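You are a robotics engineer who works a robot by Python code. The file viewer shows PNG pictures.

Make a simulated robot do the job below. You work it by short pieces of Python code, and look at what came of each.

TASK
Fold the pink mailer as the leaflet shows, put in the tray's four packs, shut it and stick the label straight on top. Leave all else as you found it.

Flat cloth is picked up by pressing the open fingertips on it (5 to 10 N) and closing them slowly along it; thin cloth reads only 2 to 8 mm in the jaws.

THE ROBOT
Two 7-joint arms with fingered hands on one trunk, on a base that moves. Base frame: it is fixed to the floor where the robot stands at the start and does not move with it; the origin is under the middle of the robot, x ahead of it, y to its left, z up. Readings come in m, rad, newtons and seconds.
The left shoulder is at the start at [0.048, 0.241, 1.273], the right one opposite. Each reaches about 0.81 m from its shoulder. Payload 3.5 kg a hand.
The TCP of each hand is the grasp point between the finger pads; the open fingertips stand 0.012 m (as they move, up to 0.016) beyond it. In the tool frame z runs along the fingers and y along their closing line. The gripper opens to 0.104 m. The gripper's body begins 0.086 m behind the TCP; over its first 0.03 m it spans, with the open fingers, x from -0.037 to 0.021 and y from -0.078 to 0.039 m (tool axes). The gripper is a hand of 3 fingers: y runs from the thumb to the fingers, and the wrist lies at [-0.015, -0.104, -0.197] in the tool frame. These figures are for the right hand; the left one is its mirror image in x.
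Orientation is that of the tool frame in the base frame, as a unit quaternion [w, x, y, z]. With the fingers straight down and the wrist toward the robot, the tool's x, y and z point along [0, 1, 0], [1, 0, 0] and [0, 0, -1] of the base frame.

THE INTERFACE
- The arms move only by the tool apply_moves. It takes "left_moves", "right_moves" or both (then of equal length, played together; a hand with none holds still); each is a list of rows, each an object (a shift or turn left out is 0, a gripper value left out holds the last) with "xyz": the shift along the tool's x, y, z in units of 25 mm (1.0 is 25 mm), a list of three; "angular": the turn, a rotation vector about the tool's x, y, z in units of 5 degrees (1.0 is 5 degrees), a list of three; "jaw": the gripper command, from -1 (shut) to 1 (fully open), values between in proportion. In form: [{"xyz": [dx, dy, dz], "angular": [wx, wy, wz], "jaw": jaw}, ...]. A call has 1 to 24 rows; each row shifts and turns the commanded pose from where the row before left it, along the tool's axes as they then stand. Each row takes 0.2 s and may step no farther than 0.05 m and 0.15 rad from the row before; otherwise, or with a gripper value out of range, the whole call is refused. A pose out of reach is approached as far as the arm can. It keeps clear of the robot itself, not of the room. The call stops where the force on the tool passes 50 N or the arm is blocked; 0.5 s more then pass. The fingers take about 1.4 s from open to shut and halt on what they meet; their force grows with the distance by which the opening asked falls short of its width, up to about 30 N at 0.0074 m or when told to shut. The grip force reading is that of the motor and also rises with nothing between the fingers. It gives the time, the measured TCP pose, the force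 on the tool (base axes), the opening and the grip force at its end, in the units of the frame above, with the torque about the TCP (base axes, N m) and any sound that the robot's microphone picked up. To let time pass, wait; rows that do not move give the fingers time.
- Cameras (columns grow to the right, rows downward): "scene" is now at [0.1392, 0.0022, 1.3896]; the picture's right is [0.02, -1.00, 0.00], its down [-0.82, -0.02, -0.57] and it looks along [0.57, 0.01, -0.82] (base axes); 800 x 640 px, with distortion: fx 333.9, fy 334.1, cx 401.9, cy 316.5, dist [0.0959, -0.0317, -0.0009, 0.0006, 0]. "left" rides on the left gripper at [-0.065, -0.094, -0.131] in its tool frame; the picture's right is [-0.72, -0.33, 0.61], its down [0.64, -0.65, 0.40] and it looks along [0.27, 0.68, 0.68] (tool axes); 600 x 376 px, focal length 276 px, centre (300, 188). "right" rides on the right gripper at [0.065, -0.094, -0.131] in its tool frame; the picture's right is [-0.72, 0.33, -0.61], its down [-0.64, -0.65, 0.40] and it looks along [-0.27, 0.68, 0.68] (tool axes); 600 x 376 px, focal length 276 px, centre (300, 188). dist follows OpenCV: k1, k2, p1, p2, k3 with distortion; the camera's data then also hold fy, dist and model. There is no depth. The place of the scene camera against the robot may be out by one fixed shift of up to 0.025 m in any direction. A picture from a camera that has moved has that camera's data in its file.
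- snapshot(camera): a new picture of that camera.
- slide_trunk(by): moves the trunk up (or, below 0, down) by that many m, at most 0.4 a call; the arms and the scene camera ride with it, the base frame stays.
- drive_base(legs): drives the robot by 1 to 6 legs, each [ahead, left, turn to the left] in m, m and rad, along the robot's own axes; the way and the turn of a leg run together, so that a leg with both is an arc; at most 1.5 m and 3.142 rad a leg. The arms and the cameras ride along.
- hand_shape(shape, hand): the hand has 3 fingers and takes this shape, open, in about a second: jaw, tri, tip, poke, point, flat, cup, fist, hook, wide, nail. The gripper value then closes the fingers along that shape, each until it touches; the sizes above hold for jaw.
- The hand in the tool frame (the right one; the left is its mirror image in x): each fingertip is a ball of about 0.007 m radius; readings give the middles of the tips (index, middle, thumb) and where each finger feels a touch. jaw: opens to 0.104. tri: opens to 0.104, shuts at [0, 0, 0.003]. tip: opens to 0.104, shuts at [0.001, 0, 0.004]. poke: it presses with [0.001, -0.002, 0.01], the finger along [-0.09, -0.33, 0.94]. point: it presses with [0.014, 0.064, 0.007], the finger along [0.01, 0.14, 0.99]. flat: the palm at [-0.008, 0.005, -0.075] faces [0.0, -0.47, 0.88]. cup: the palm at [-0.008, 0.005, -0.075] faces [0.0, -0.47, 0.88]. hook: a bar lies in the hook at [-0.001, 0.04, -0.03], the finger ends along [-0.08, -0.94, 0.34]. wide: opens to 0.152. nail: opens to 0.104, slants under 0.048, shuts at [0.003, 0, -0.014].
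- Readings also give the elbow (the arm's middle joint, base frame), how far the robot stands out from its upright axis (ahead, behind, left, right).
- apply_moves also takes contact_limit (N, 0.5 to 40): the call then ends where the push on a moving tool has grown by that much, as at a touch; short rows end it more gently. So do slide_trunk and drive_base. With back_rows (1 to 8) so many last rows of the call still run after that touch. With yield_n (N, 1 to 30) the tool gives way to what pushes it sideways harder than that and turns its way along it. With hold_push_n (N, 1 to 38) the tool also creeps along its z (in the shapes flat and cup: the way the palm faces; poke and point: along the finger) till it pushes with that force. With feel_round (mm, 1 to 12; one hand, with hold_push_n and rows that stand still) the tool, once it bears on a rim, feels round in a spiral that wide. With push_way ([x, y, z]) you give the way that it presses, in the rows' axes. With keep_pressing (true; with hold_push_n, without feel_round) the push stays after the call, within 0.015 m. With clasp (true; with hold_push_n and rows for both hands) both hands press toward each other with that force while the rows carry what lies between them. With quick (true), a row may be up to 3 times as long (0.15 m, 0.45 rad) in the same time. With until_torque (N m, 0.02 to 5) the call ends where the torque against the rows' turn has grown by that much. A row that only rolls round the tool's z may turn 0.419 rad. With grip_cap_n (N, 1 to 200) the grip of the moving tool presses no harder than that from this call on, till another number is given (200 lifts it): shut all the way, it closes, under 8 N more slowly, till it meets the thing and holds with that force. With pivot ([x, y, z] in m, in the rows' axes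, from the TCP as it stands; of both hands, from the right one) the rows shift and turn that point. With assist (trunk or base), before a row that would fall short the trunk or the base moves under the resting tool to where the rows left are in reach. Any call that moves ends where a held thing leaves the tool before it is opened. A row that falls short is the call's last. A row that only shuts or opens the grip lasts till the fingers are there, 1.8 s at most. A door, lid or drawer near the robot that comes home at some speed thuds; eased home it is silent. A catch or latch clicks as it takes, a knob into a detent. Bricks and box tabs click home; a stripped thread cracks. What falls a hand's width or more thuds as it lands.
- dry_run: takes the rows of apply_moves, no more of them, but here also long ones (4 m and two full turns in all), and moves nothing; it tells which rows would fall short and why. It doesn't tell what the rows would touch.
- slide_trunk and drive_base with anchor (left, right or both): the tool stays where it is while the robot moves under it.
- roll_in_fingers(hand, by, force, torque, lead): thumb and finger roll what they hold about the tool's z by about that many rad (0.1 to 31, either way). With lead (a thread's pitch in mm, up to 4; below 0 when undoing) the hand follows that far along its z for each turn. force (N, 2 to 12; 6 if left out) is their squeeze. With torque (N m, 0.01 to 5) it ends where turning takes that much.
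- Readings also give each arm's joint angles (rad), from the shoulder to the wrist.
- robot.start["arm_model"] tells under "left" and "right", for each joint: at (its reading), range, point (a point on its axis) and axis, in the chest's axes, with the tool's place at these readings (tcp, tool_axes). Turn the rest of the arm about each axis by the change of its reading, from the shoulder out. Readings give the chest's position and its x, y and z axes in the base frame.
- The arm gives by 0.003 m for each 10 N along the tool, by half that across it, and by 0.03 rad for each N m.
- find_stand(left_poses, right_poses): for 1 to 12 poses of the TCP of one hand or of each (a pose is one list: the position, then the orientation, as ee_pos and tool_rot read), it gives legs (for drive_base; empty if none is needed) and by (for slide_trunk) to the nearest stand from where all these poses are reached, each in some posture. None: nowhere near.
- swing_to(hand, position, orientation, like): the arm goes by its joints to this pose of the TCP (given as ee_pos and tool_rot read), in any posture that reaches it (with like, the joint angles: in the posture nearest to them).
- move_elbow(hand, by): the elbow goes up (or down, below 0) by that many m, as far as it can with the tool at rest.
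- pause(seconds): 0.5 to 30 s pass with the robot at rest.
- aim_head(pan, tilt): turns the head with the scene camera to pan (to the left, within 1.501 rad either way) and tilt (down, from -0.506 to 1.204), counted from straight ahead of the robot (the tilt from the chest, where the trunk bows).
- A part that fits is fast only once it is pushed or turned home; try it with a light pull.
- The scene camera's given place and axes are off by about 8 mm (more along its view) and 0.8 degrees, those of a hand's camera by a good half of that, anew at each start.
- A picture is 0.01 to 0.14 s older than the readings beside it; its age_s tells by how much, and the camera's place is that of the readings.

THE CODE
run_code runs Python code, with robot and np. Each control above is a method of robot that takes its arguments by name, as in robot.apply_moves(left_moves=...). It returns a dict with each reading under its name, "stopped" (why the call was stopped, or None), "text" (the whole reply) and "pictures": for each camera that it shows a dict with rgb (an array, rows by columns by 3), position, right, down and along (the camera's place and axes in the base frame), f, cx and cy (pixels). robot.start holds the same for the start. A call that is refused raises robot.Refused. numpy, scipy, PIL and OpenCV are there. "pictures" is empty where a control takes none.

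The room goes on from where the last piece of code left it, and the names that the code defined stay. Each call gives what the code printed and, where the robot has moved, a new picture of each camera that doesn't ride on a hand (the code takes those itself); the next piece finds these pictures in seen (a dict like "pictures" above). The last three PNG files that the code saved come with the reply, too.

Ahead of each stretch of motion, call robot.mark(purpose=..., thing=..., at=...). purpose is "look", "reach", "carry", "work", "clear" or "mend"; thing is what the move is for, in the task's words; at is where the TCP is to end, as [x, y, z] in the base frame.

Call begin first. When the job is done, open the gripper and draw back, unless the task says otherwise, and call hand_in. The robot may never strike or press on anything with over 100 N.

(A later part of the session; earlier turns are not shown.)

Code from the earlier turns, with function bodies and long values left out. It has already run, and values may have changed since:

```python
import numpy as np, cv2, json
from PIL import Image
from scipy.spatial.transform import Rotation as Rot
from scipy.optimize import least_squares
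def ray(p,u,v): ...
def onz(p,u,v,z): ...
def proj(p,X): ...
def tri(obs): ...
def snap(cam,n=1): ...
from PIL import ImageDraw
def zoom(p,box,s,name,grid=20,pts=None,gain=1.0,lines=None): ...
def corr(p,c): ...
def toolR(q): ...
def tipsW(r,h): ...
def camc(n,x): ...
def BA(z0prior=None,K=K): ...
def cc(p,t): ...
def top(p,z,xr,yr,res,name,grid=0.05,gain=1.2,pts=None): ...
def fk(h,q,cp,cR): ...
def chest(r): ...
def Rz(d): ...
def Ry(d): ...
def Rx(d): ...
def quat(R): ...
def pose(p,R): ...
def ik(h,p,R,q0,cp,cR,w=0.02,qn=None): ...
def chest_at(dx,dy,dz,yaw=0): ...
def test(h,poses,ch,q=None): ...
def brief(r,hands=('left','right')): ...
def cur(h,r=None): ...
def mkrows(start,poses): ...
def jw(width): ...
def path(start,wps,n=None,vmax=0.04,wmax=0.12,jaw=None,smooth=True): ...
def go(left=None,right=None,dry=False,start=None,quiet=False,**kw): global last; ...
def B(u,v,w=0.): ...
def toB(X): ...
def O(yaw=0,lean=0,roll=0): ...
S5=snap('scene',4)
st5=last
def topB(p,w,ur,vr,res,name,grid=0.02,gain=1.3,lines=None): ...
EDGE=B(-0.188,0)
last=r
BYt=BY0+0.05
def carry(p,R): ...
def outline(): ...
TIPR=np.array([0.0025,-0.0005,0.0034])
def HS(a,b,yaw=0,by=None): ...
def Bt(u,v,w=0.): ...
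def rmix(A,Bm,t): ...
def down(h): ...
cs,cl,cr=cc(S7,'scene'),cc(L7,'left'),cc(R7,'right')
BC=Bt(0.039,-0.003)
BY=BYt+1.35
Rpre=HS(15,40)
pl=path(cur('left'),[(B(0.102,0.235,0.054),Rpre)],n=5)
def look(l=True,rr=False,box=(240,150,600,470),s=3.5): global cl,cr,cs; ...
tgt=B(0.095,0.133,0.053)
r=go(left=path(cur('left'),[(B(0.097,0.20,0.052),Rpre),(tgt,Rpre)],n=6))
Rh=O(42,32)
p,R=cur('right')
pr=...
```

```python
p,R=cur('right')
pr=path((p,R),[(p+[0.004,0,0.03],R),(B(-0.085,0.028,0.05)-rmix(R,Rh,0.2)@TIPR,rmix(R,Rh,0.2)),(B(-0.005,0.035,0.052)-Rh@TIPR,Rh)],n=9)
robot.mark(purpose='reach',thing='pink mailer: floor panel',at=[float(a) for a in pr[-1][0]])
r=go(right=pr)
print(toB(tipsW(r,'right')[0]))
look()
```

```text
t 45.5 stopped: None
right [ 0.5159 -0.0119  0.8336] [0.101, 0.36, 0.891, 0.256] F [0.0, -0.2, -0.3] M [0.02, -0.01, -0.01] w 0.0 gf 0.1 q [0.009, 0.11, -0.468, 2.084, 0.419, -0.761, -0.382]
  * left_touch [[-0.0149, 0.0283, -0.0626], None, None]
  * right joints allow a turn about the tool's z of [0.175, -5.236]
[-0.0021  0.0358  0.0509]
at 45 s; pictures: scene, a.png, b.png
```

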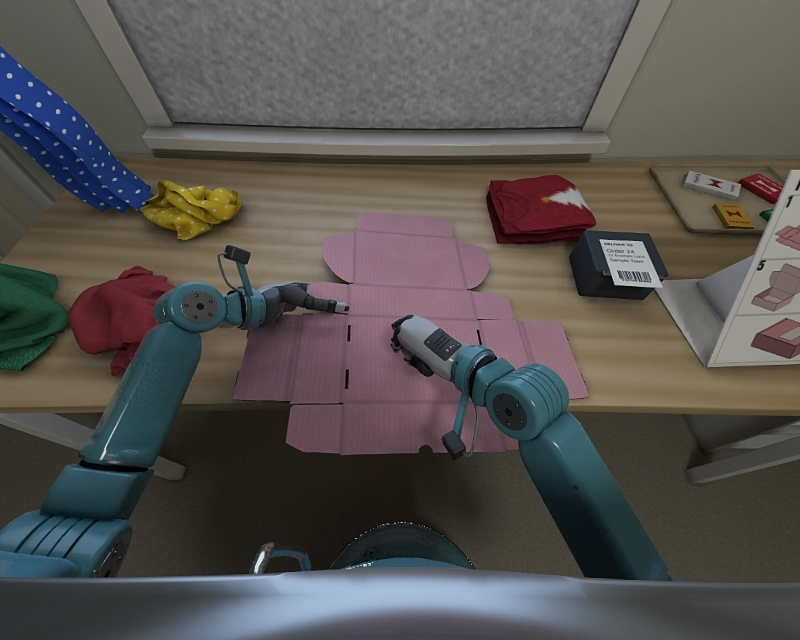

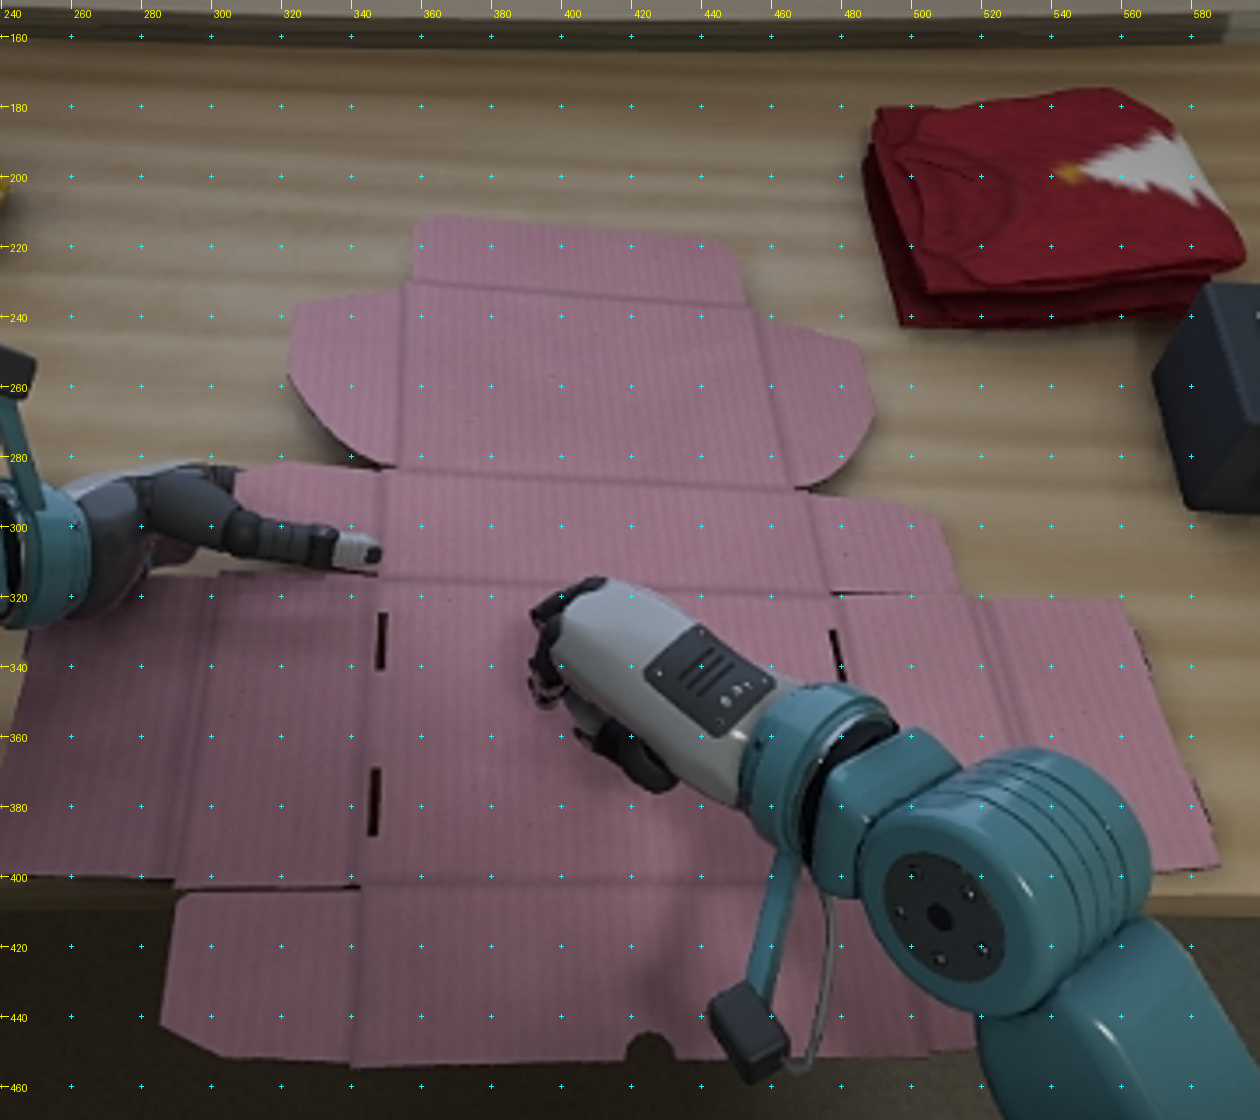

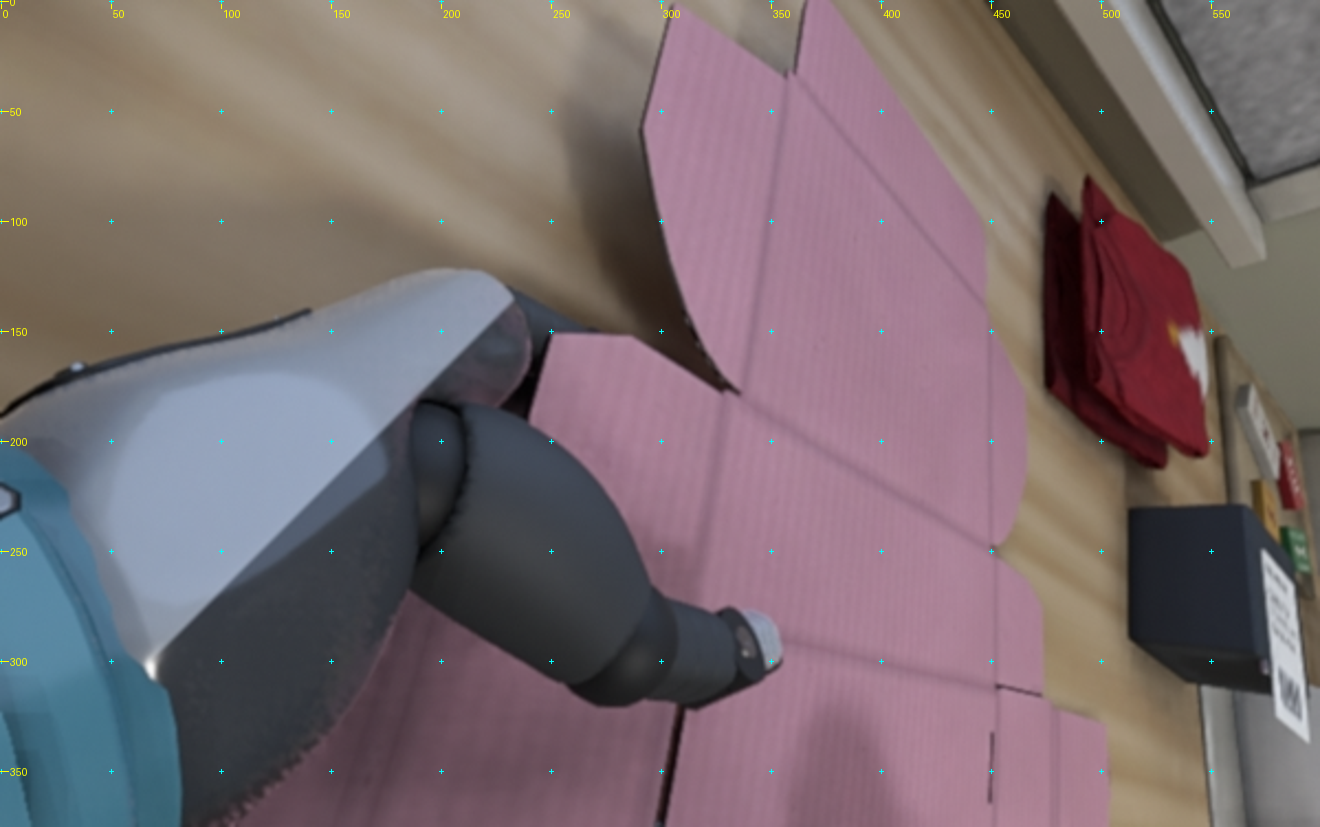

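```python
p,R=cur('right')
robot.mark(purpose='work',thing='pink mailer: hold the floor down',at=[float(a) for a in p+[0,0,-0.044]])
r=go(right=path((p,R),[(p+[-0.001,0,-0.044],R)],n=7))
print(toB(tipsW(r,'right')[0]),r['left_ft_force'])
p,R=cur('right')
r=go(right=[[p,R]]*5,hold_push_n=18,push_way=down('right'),keep_pressing=True)
print(toB(tipsW(r,'right')[0]),[toB(t) for t in tipsW(r,'left')],r['right_fingertips'])
look()
```

```text
t 47.4 stopped: None
right [ 0.515  -0.0123  0.7901] [0.102, 0.361, 0.891, 0.257] F [-0.1, -1.6, 3.1] M [-0.01, 0.0, 0.02] w 0.0 gf 0.1 q [0.045, 0.227, -0.572, 1.948, 0.403, -0.553, -0.279]
  * left_touch [[-0.009, 0.0337, 0.0113], None, None]
  * right_touch [[0.0025, -0.0017, 0.0081], None, None]
  * right joints allow a turn about the tool's z of [0.175, -5.061]
[-0.003   0.0354  0.0074] [0.8, 1.3, -1.3]
t 48.6 stopped: None
right [ 0.5151 -0.012   0.7898] [0.104, 0.36, 0.889, 0.264] F [-1.7, -3.0, 17.1] M [0.1, 0.03, -0.02] w 0.0 gf 0.0 q [0.047, 0.234, -0.578, 1.936, 0.415, -0.522, -0.283]
  * left_mean force [0.29, 1.25, -0.36]
  * left_touch [[-0.0093, 0.0313, 0.0118], None, None]
  * right_mean force [-1.9, -1.84, 13.22]
  * right_still pressing with 18
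  * right_touch [[0.0033, 0.0, 0.0083], None, None]
  * right joints allow a turn about the tool's z of [0.175, -5.061]
[-0.0042  0.0354  0.0074] [array([0.1196, 0.1324, 0.0382]), array([0.1103, 0.1369, 0.0251]), array([0.0669, 0.1241, 0.0736])] [[0.0024, -0.0001, 0.0028], [-0.0094, -0.0047, -0.0468], [0.0061, -0.0034, -0.0406]]
at 49 s; pictures: scene, a.png, b.png
```

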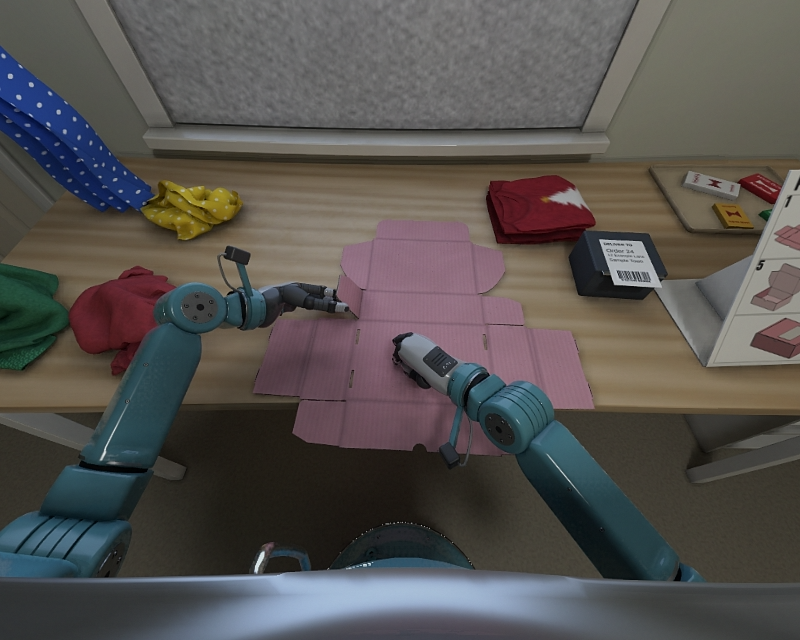

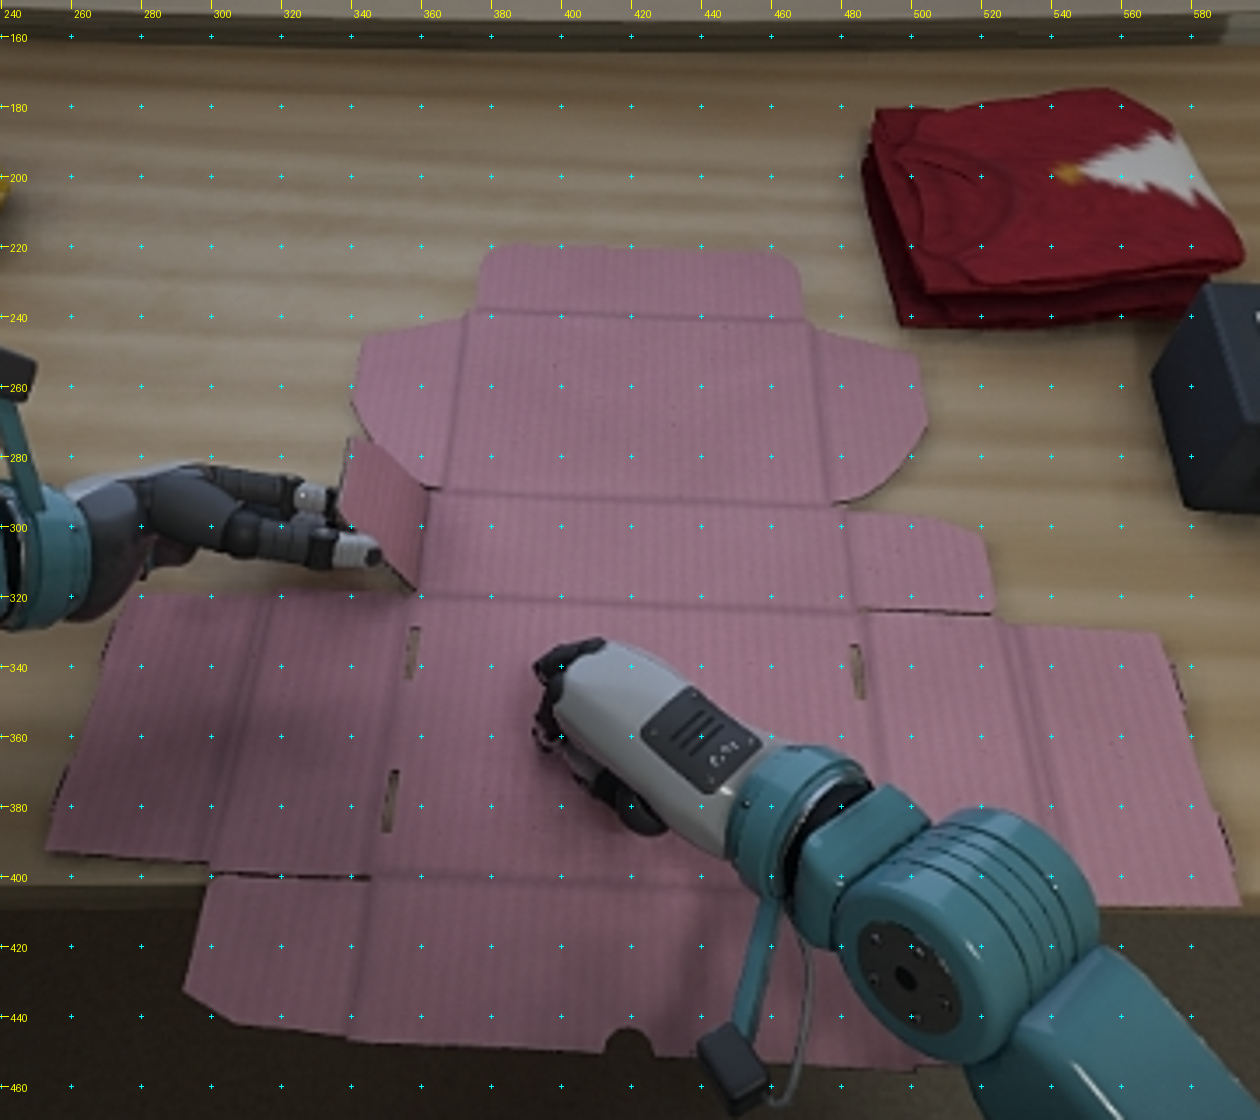

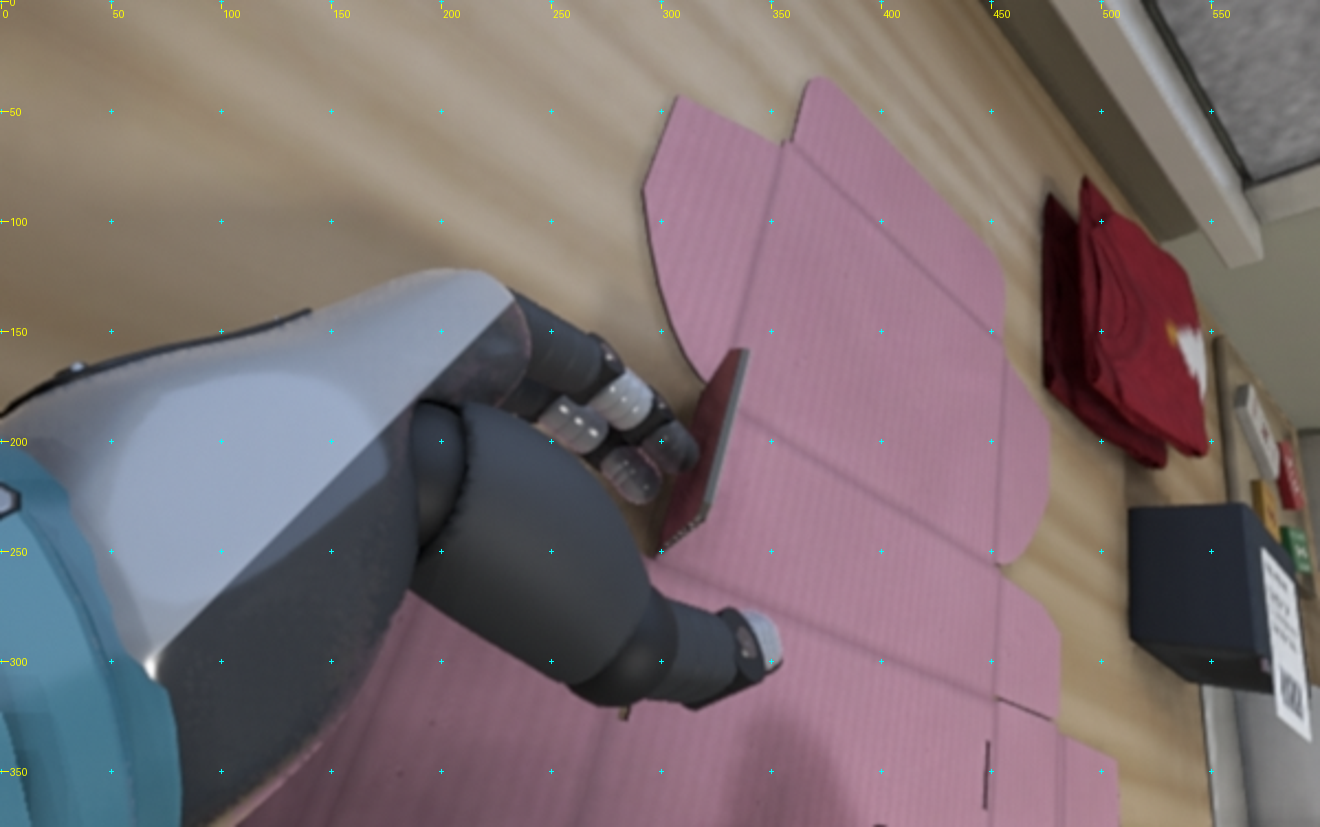

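```python
MP=dict(slotBL=(0.042,0.1167),slotFL=(-0.042,0.1167),slotBR=(0.042,-0.1167),slotFR=(-0.042,-0.1167),iwFR=(-0.0742,-0.273),iwFL=(-0.0742,0.273),iwBL=(0.0735,0.273),iwBR=(0.0735,-0.273),notch=(-0.1415,0))
def fitpose(cam,obs,setit=True):
    global BC,BY
    A=np.array([MP[k] for k in obs]); W=np.array([onz(cam,*obs[k],0.782)[:2] for k in obs])
    def f(x): return (A@Rz(x[2])[:2,:2].T+x[:2]-W).ravel()
    s=least_squares(f,[BC[0],BC[1],BY]); print('pose',s.x,'res',np.round(s.fun*1000,1))
    if setit: BC=np.array([s.x[0],s.x[1],0.780]); BY=float(s.x[2])
fitpose(cs,dict(slotBL=(357.2,335.8),slotFL=(350.9,378.4),slotBR=(484.6,341.5),iwFR=(594.1,408.4),iwFL=(252.9,392.4)))
print([toB(t) for t in tipsW(last,'left')],toB(tipsW(last,'right')[0]),toB(EDGE))
p,R=cur('left')
tgt=p+Rz(BY)@[0.004,0.05,0.006]
robot.mark(purpose='mend',thing='pink mailer: back wall',at=[float(a) for a in tgt])
r=go(left=path((p,R),[(tgt,R)],n=4,jaw=jw(0.09)))
look()
```

```text
pose [ 0.5238 -0.0515 -0.1446] res [ 0.1 -0.7  0.8 -1.2  1.  -0.1 -0.7  1.8 -1.2  0.1]
[array([0.1075, 0.1473, 0.0382]), array([0.0979, 0.1512, 0.0251]), array([0.0555, 0.1355, 0.0736])] [-0.0095  0.0422  0.0074] [-0.0789  0.0068  0.    ]
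t 50.4 stopped: None
left [0.6092 0.1431 0.8373] [0.278, 0.312, 0.728, -0.543] F [-0.1, -0.7, -0.1] M [-0.02, -0.01, 0.02] w 0.09 gf 0.0 q [0.328, 0.387, -0.077, 1.621, 1.141, -1.14, 1.061]
  * right_still pressing with 18
  * right_touch [[0.0029, -0.0007, 0.0066], None, None]
  * left joints allow a turn about the tool's z of [1.745, -1.745]
at 50 s; pictures: scene, a.png, b.png
```

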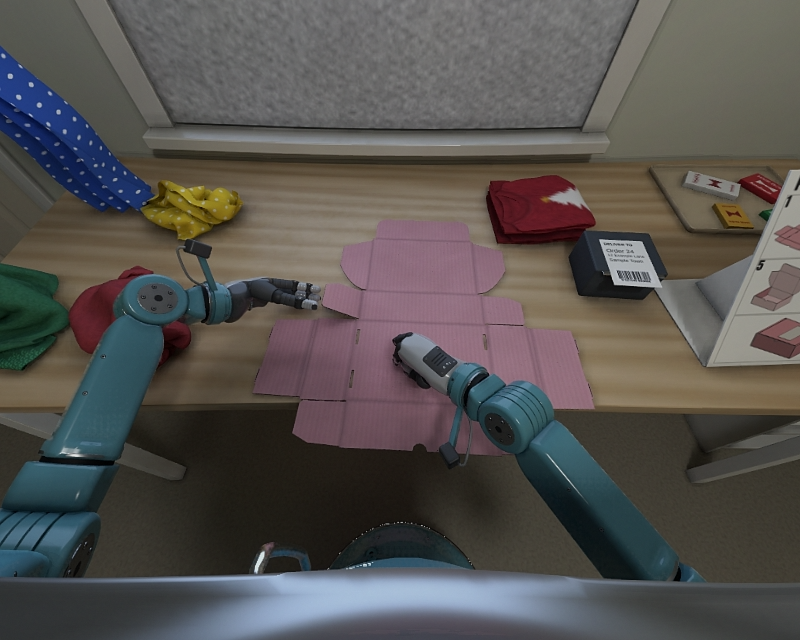

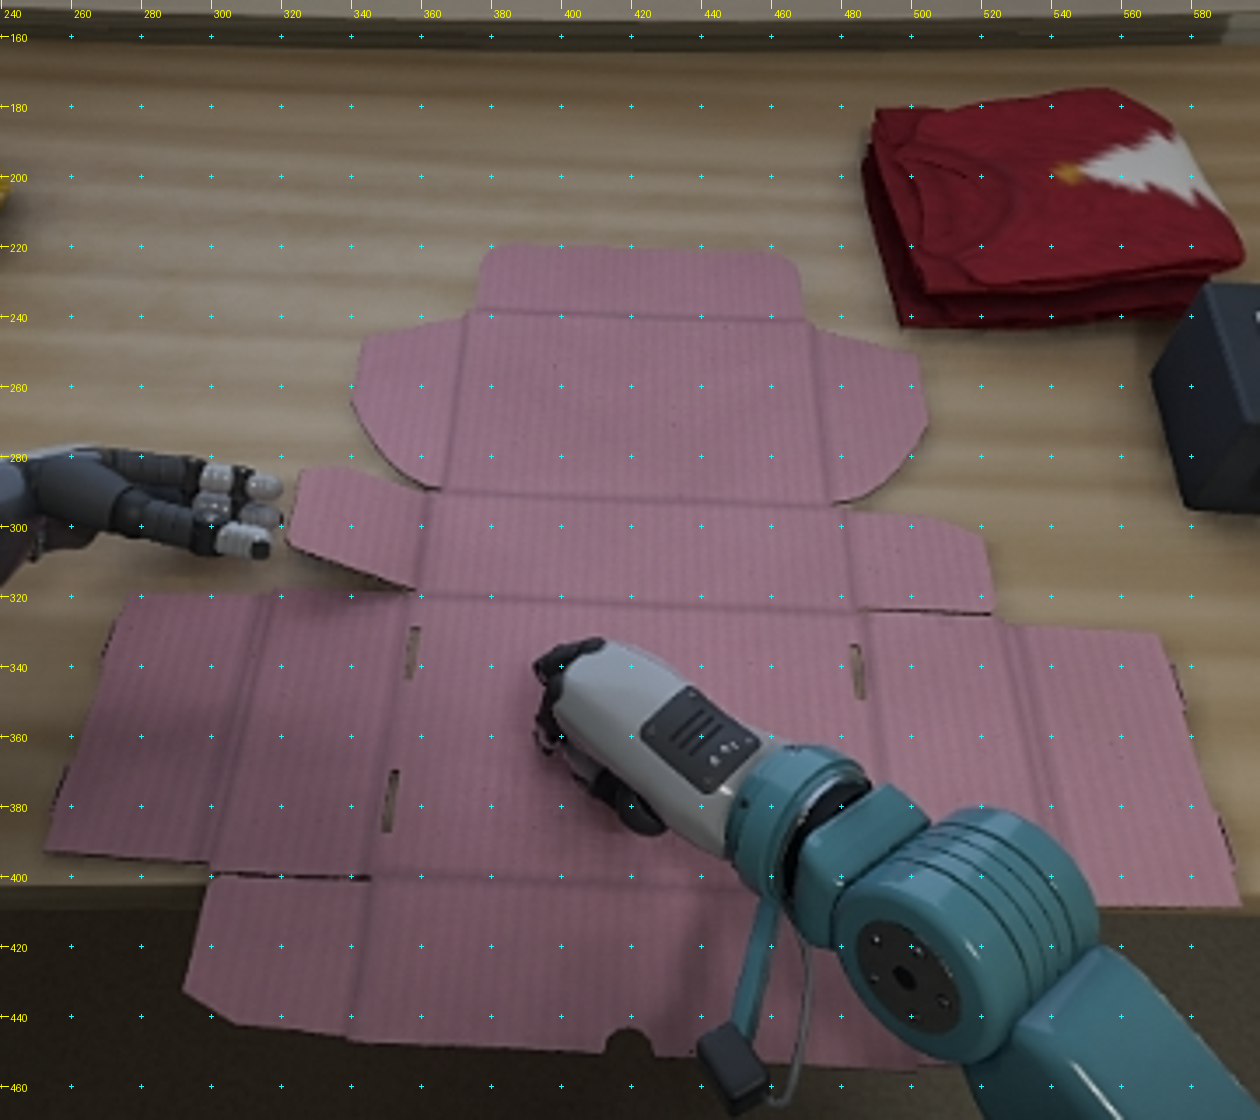

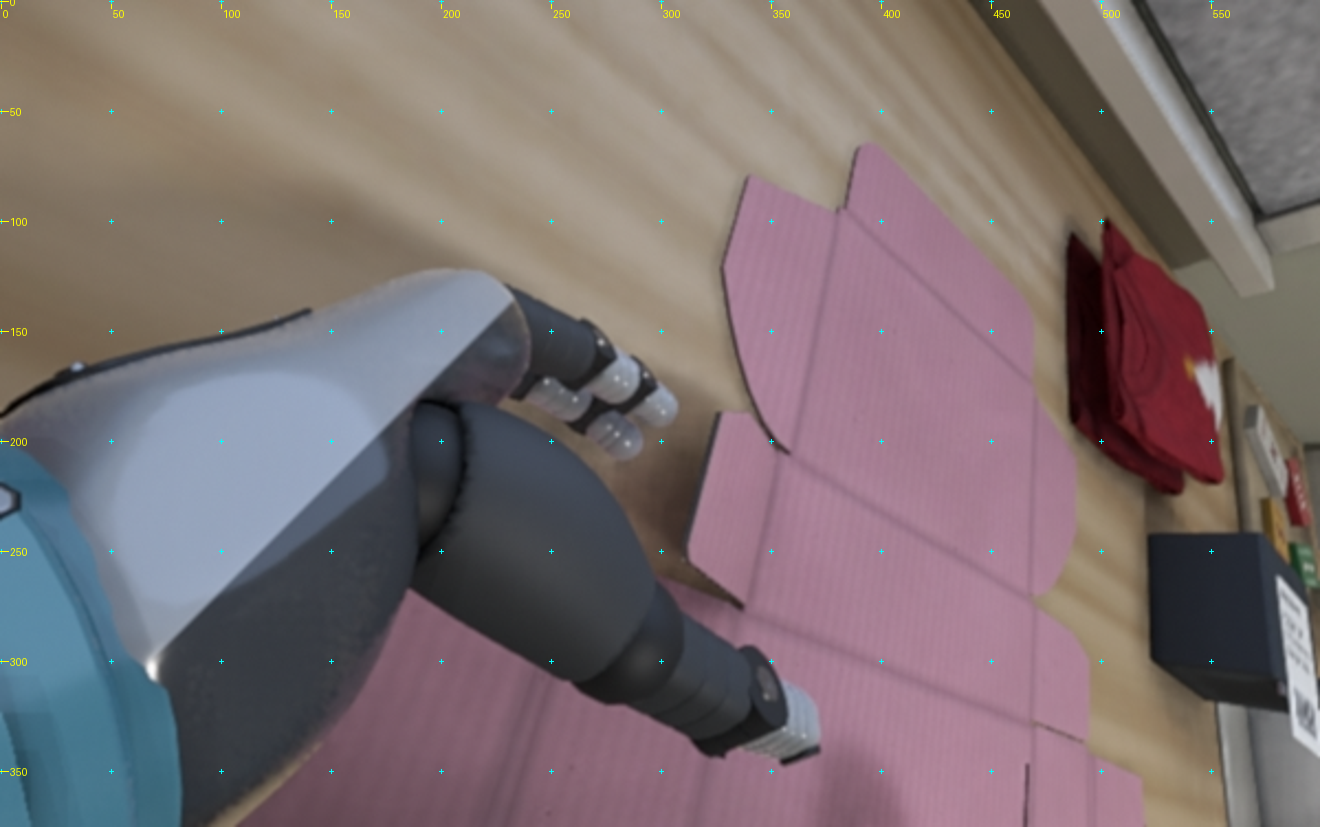

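```python
ANG=dict(front=0,back=0,lid=0,tuck=0,eFL=0,eFR=0,eBL=0,eBR=0,sL=0,sR=0,t1L=0,t1R=0,t2L=0,t2R=0,wL=0,wR=0)
def hinge(pt,ax,deg):
    Rm=Rot.from_rotvec(np.radians(deg)*np.array(ax,float)).as_matrix(); T=np.eye(4); T[:3,:3]=Rm; T[:3,3]=np.array(pt)-Rm@np.array(pt); return T
HZ=0.002
def frames(a):
    T={'floor':np.eye(4)}
    T['front']=hinge([-0.0787,0,HZ],[0,1,0],a['front']); T['back']=hinge([0.0787,0,HZ],[0,-1,0],a['back'])
    T['lid']=T['back']@hinge([0.1505,0,HZ],[0,-1,0],a['lid']); T['tuck']=T['lid']@hinge([0.304,0,HZ],[0,-1,0],a['tuck'])
    for S,g in(('L',1),('R',-1)):
        T['eF'+S]=T['front']@hinge([0,g*0.1193,HZ],[g,0,0],a['eF'+S]); T['eB'+S]=T['back']@hinge([0,g*0.1193,HZ],[g,0,0],a['eB'+S])
        T['w'+S]=T['lid']@hinge([0,g*0.111,HZ],[g,0,0],a['w'+S])
        T['s'+S]=hinge([0,g*0.123,HZ],[g,0,0],a['s'+S]); T['t1'+S]=T['s'+S]@hinge([0,g*0.1955,HZ],[g,0,0],a['t1'+S]); T['t2'+S]=T['t1'+S]@hinge([0,g*0.2025,HZ],[g,0,0],a['t2'+S])
    return T
POLY={'floor':[(-.0787,.123),(.0787,.123),(.0787,-.123),(-.0787,-.123)],'front':[(-.0787,.1193),(-.1525,.1193),(-.1525,-.1193),(-.0787,-.1193)],
'back':[(.0787,.1193),(.1505,.1193),(.1505,-.1193),(.0787,-.1193)],'lid':[(.1505,.111),(.304,.111),(.304,-.111),(.1505,-.111)],
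'tuck':[(.304,.107),(.357,.106),(.37,.093),(.37,-.093),(.357,-.106),(.304,-.107)]}
for S,g in(('L',1),('R',-1)):
    POLY['eF'+S]=[(-u,g*v) for u,v in[(.082,.1193),(.082,.194),(.136,.194),(.147,.17),(.150,.1193)]]
    POLY['eB'+S]=[(u,g*v) for u,v in[(.082,.1193),(.082,.194),(.134,.194),(.145,.17),(.148,.1193)]]
    POLY['w'+S]=[(u,g*v) for u,v in[(.152,.111),(.156,.125),(.17,.145),(.19,.161),(.215,.175),(.275,.175),(.297,.111)]]
    POLY['s'+S]=[(u,g*v) for u,v in[(-.080,.123),(-.080,.1955),(.080,.1955),(.080,.123)]]
    POLY['t1'+S]=[(u,g*v) for u,v in[(-.077,.1955),(-.077,.2025),(.077,.2025),(.077,.1955)]]
    POLY['t2'+S]=[(u,g*v) for u,v in[(-.077,.2025),(-.0737,.273),(.0737,.273),(.077,.2025)]]
def ptB(k,u,v,a=None,w=HZ): return (frames(a or ANG)[k]@np.array([u,v,w,1]))[:3]
def wire(a=None):
    T=frames(a or ANG); out=[]
    for k,pg in POLY.items(): out.append([B(*(T[k]@np.array([u,v,HZ,1]))[:3]) for u,v in pg+pg[:1]])
    return out
def fitang(keys,obs,posefree=False):
    global BC,BY
    def f(x):
        global BC,BY
        a=dict(ANG); a.update(zip(keys,x))
        if posefree: BC=np.array([x[-3],x[-2],0.78]); BY=x[-1]
        return np.concatenate([proj(c,B(*ptB(k,u,v,a)))[0]-np.array(px) for c,k,u,v,px in obs])
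    x0=[ANG[k] for k in keys]+([BC[0],BC[1],BY] if posefree else [])
    s=least_squares(f,x0,x_scale=[10]*len(keys)+([.01,.01,1] if posefree else [])); f(s.x); ANG.update(zip(keys,[float(v) for v in s.x])); print(dict(zip(keys,np.round(s.x,1))),(BC,BY) if posefree else '','res',np.round(s.fun,1))
ANG['eBL']=60
fitang(['eBL'],[(cs,'eBL',.134,.194,(338.5,275.5))]) if False else None
ANG['eBL']=25
fitang(['eBL'],[(cs,'eBL',.134,.194,(325,286.5)),(cl,'eBL',.134,.194,(327,186.5)),(cl,'eBL',.145,.17,(340,186.5))])
zoom(cs,(240,200,620,470),3.5,'a.png',lines=wire()); zoom(cl,(250,0,600,376),3,'b.png',lines=wire())
```

```text
{'eBL': np.float64(28.5)}  res [ 0.6 -2.9 -0.2  0.6 -1.2  1.9]
at 50 s; pictures: a.png, b.png
```

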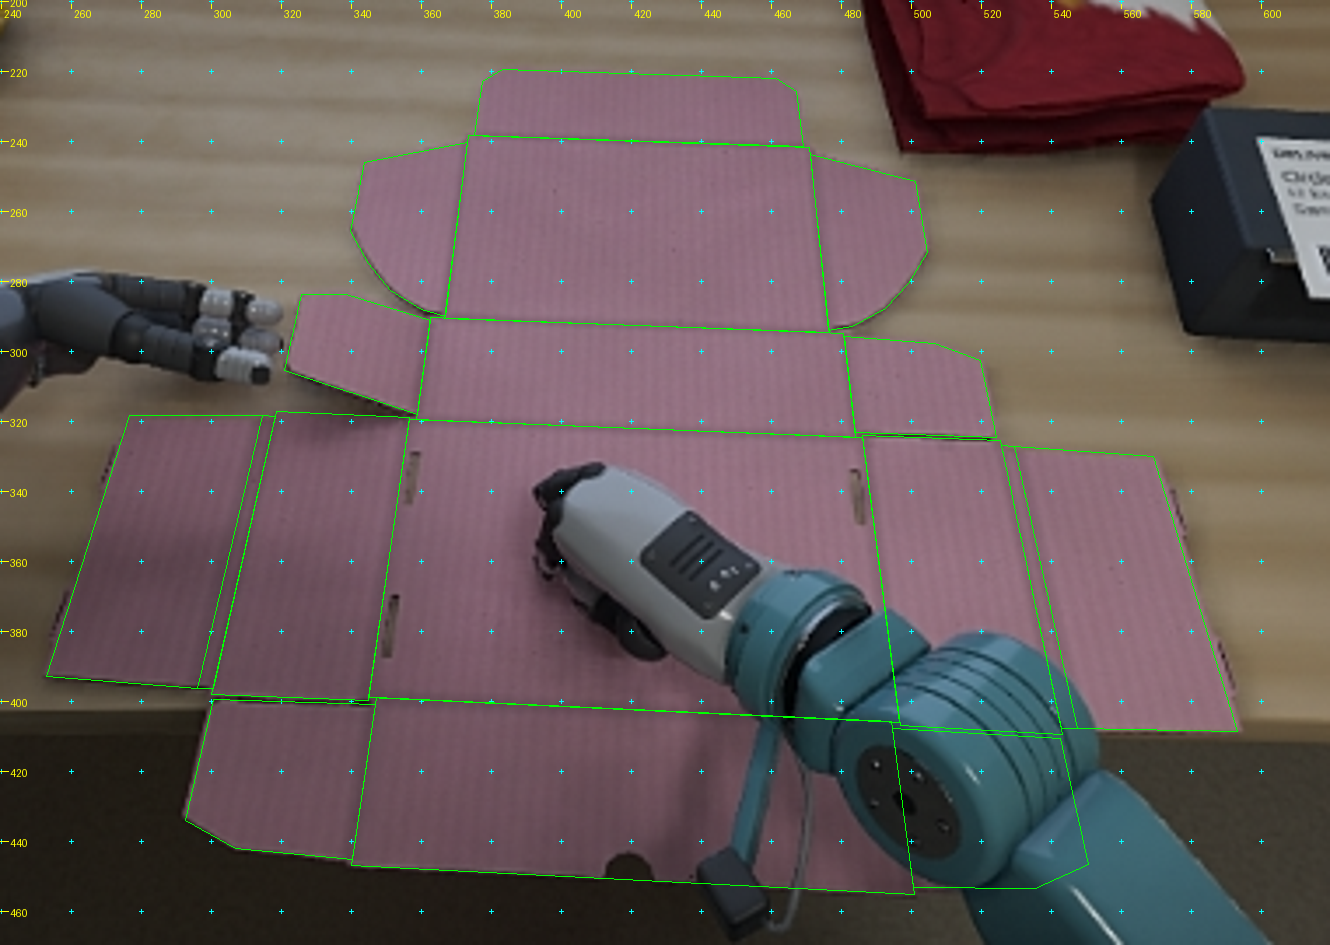

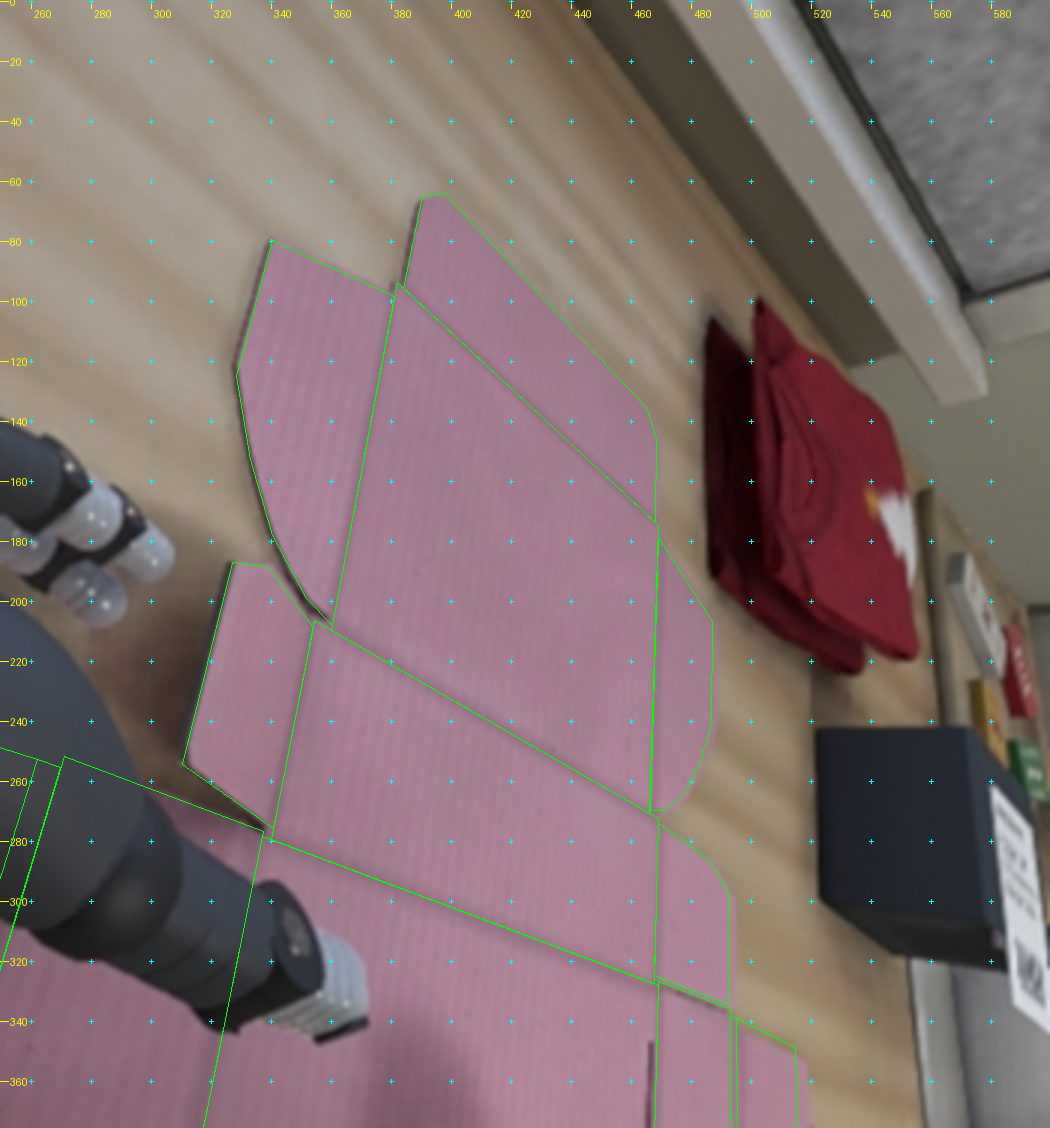

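```python
def tool_cam(c,h,r=None):
    p,R=cur(h,r); q=dict(c); q['position']=R.T@(c['position']-p)
    for k in('right','down','along'): q[k]=R.T@c[k]
    return q
tc=tool_cam(cl,'left')
def onx(c,u,v,x): o,d=ray(c,u,v); return o+d*(x-o[0])/d[0]
for n,(pip,dip,ip) in {'0.104':((272,156),(291,166),(349,311)),'0.09':((273,156),(292.7,170),(347,311)),'0.05':((275.5,160),(299.5,182),(338,290.5))}.items():
    print(n,'PIP',onx(tc,*pip,-0.014),'DIP',onx(tc,*dip,-0.013),'IP',onx(tc,*ip,-0.009))
print('thumb mcp .05',onx(tc,265,290,0.0),'.09',onx(tc,278,290,0.0),'thenar',onx(tc,225,240,0.0))
print(last['left_fingertips'],last['right_fingertips'])
BODY=[(-0.004,0.02,-0.09,0.021),(-0.008,0.0,-0.105,0.026),(-0.012,-0.025,-0.12,0.027),(-0.015,-0.055,-0.14,0.038),(-0.015,-0.08,-0.168,0.04),(-0.015,-0.104,-0.197,0.052),(0.068,-0.097,-0.135,0.02),(0.035,-0.08,-0.142,0.009)]
def chain(pts,n=3):
    out=[]
    for a,b in zip(pts[:-1],pts[1:]):
        for t in np.arange(n)/n: out.append(tuple(np.array(a)*(1-t)+np.array(b)*t))
    return out+[pts[-1]]
def spheres(h,shape,w=0.05):
    if shape=='poke':
        S=chain([(0.0025,0,0.003,0.0062),(0.003,0.006,-0.013,0.008),(0.005,0.017,-0.036,0.009),(0.006,0.022,-0.08,0.01)])+chain([(-0.0094,-0.005,-0.047,0.006),(-0.01,0.008,-0.036,0.008),(-0.011,0.032,-0.04,0.009),(-0.011,0.022,-0.08,0.01)])+chain([(0.006,-0.003,-0.041,0.0075),(0.005,-0.02,-0.028,0.009),(0.003,-0.04,-0.055,0.012),(0,-0.02,-0.095,0.016)])
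    else:
        yt=0.007+w/2; f=w/0.104
        S=[]
        for x in(0.0057,-0.0113): S+=chain([(x,yt,0.004,0.0062),(x,0.015+0.040*f,-0.012,0.008),(x,0.027+0.021*f,-0.036,0.009),(x,0.022,-0.08,0.01)])
        S+=chain([(0,-yt-0.001,0.003,0.0078),(0,-0.018-0.030*f,-0.018,0.009),(0,-0.027-0.008*f,-0.052,0.012),(0,-0.015,-0.09,0.016)])
    S=np.array(S+BODY)
    if h=='left': S[:,0]*=-1
    return S
def sphW(p,R,S): return np.c_[p+S[:,:3]@R.T,S[:,3]]
def drawS(c,box,s,name,SW,lines=None):
    zoom(c,box,s,name,lines=lines); im=Image.open(name); d=ImageDraw.Draw(im)
    for q in SW:
        u,v=proj(c,q[:3])[0]; rr=q[3]*c['f']/((q[:3]-c['position'])@c['along'])*s
        X,Y=(u-box[0]+.5)*s,(v-box[1]+.5)*s
        if 0<rr<400: d.ellipse([X-rr,Y-rr,X+rr,Y+rr],outline='yellow')
    im.save(name)
SW=np.r_[sphW(*cur('left'),spheres('left','jaw',0.09)),sphW(*cur('right'),spheres('right','poke'))]
drawS(cs,(100,220,560,480),3.4,'a.png',SW)
drawS(cc(S5,'scene'),(420,200,640,340),6,'b.png',sphW(*cur('right',st5),spheres('right','poke')))
drawS(cl,(100,100,450,376),3.5,'c.png',sphW(*cur('left'),spheres('left','jaw',0.09))[:30])
```

```text
0.104 PIP [-0.014   0.0485 -0.0377] DIP [-0.013   0.0567 -0.0137] IP [-0.009  -0.0488 -0.021 ]
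0.09 PIP [-0.014   0.0496 -0.0363] DIP [-0.013   0.0517 -0.0143] IP [-0.009  -0.049  -0.0229]
0.05 PIP [-0.014   0.046  -0.0354] DIP [-0.013   0.0395 -0.0132] IP [-0.009  -0.0392 -0.0224]
thumb mcp .05 [ 0.     -0.0394 -0.0616] .09 [ 0.     -0.0382 -0.0539] thenar [ 0.     -0.0208 -0.0766]
[[-0.0068, 0.0522, 0.0043], [0.0102, 0.0523, 0.0039], [-0.0002, -0.0536, 0.0034]] [[0.0024, -0.0001, 0.0028], [-0.0094, -0.0047, -0.0468], [0.0061, -0.0034, -0.0406]]
at 50 s; pictures: a.png, b.png, c.png
```

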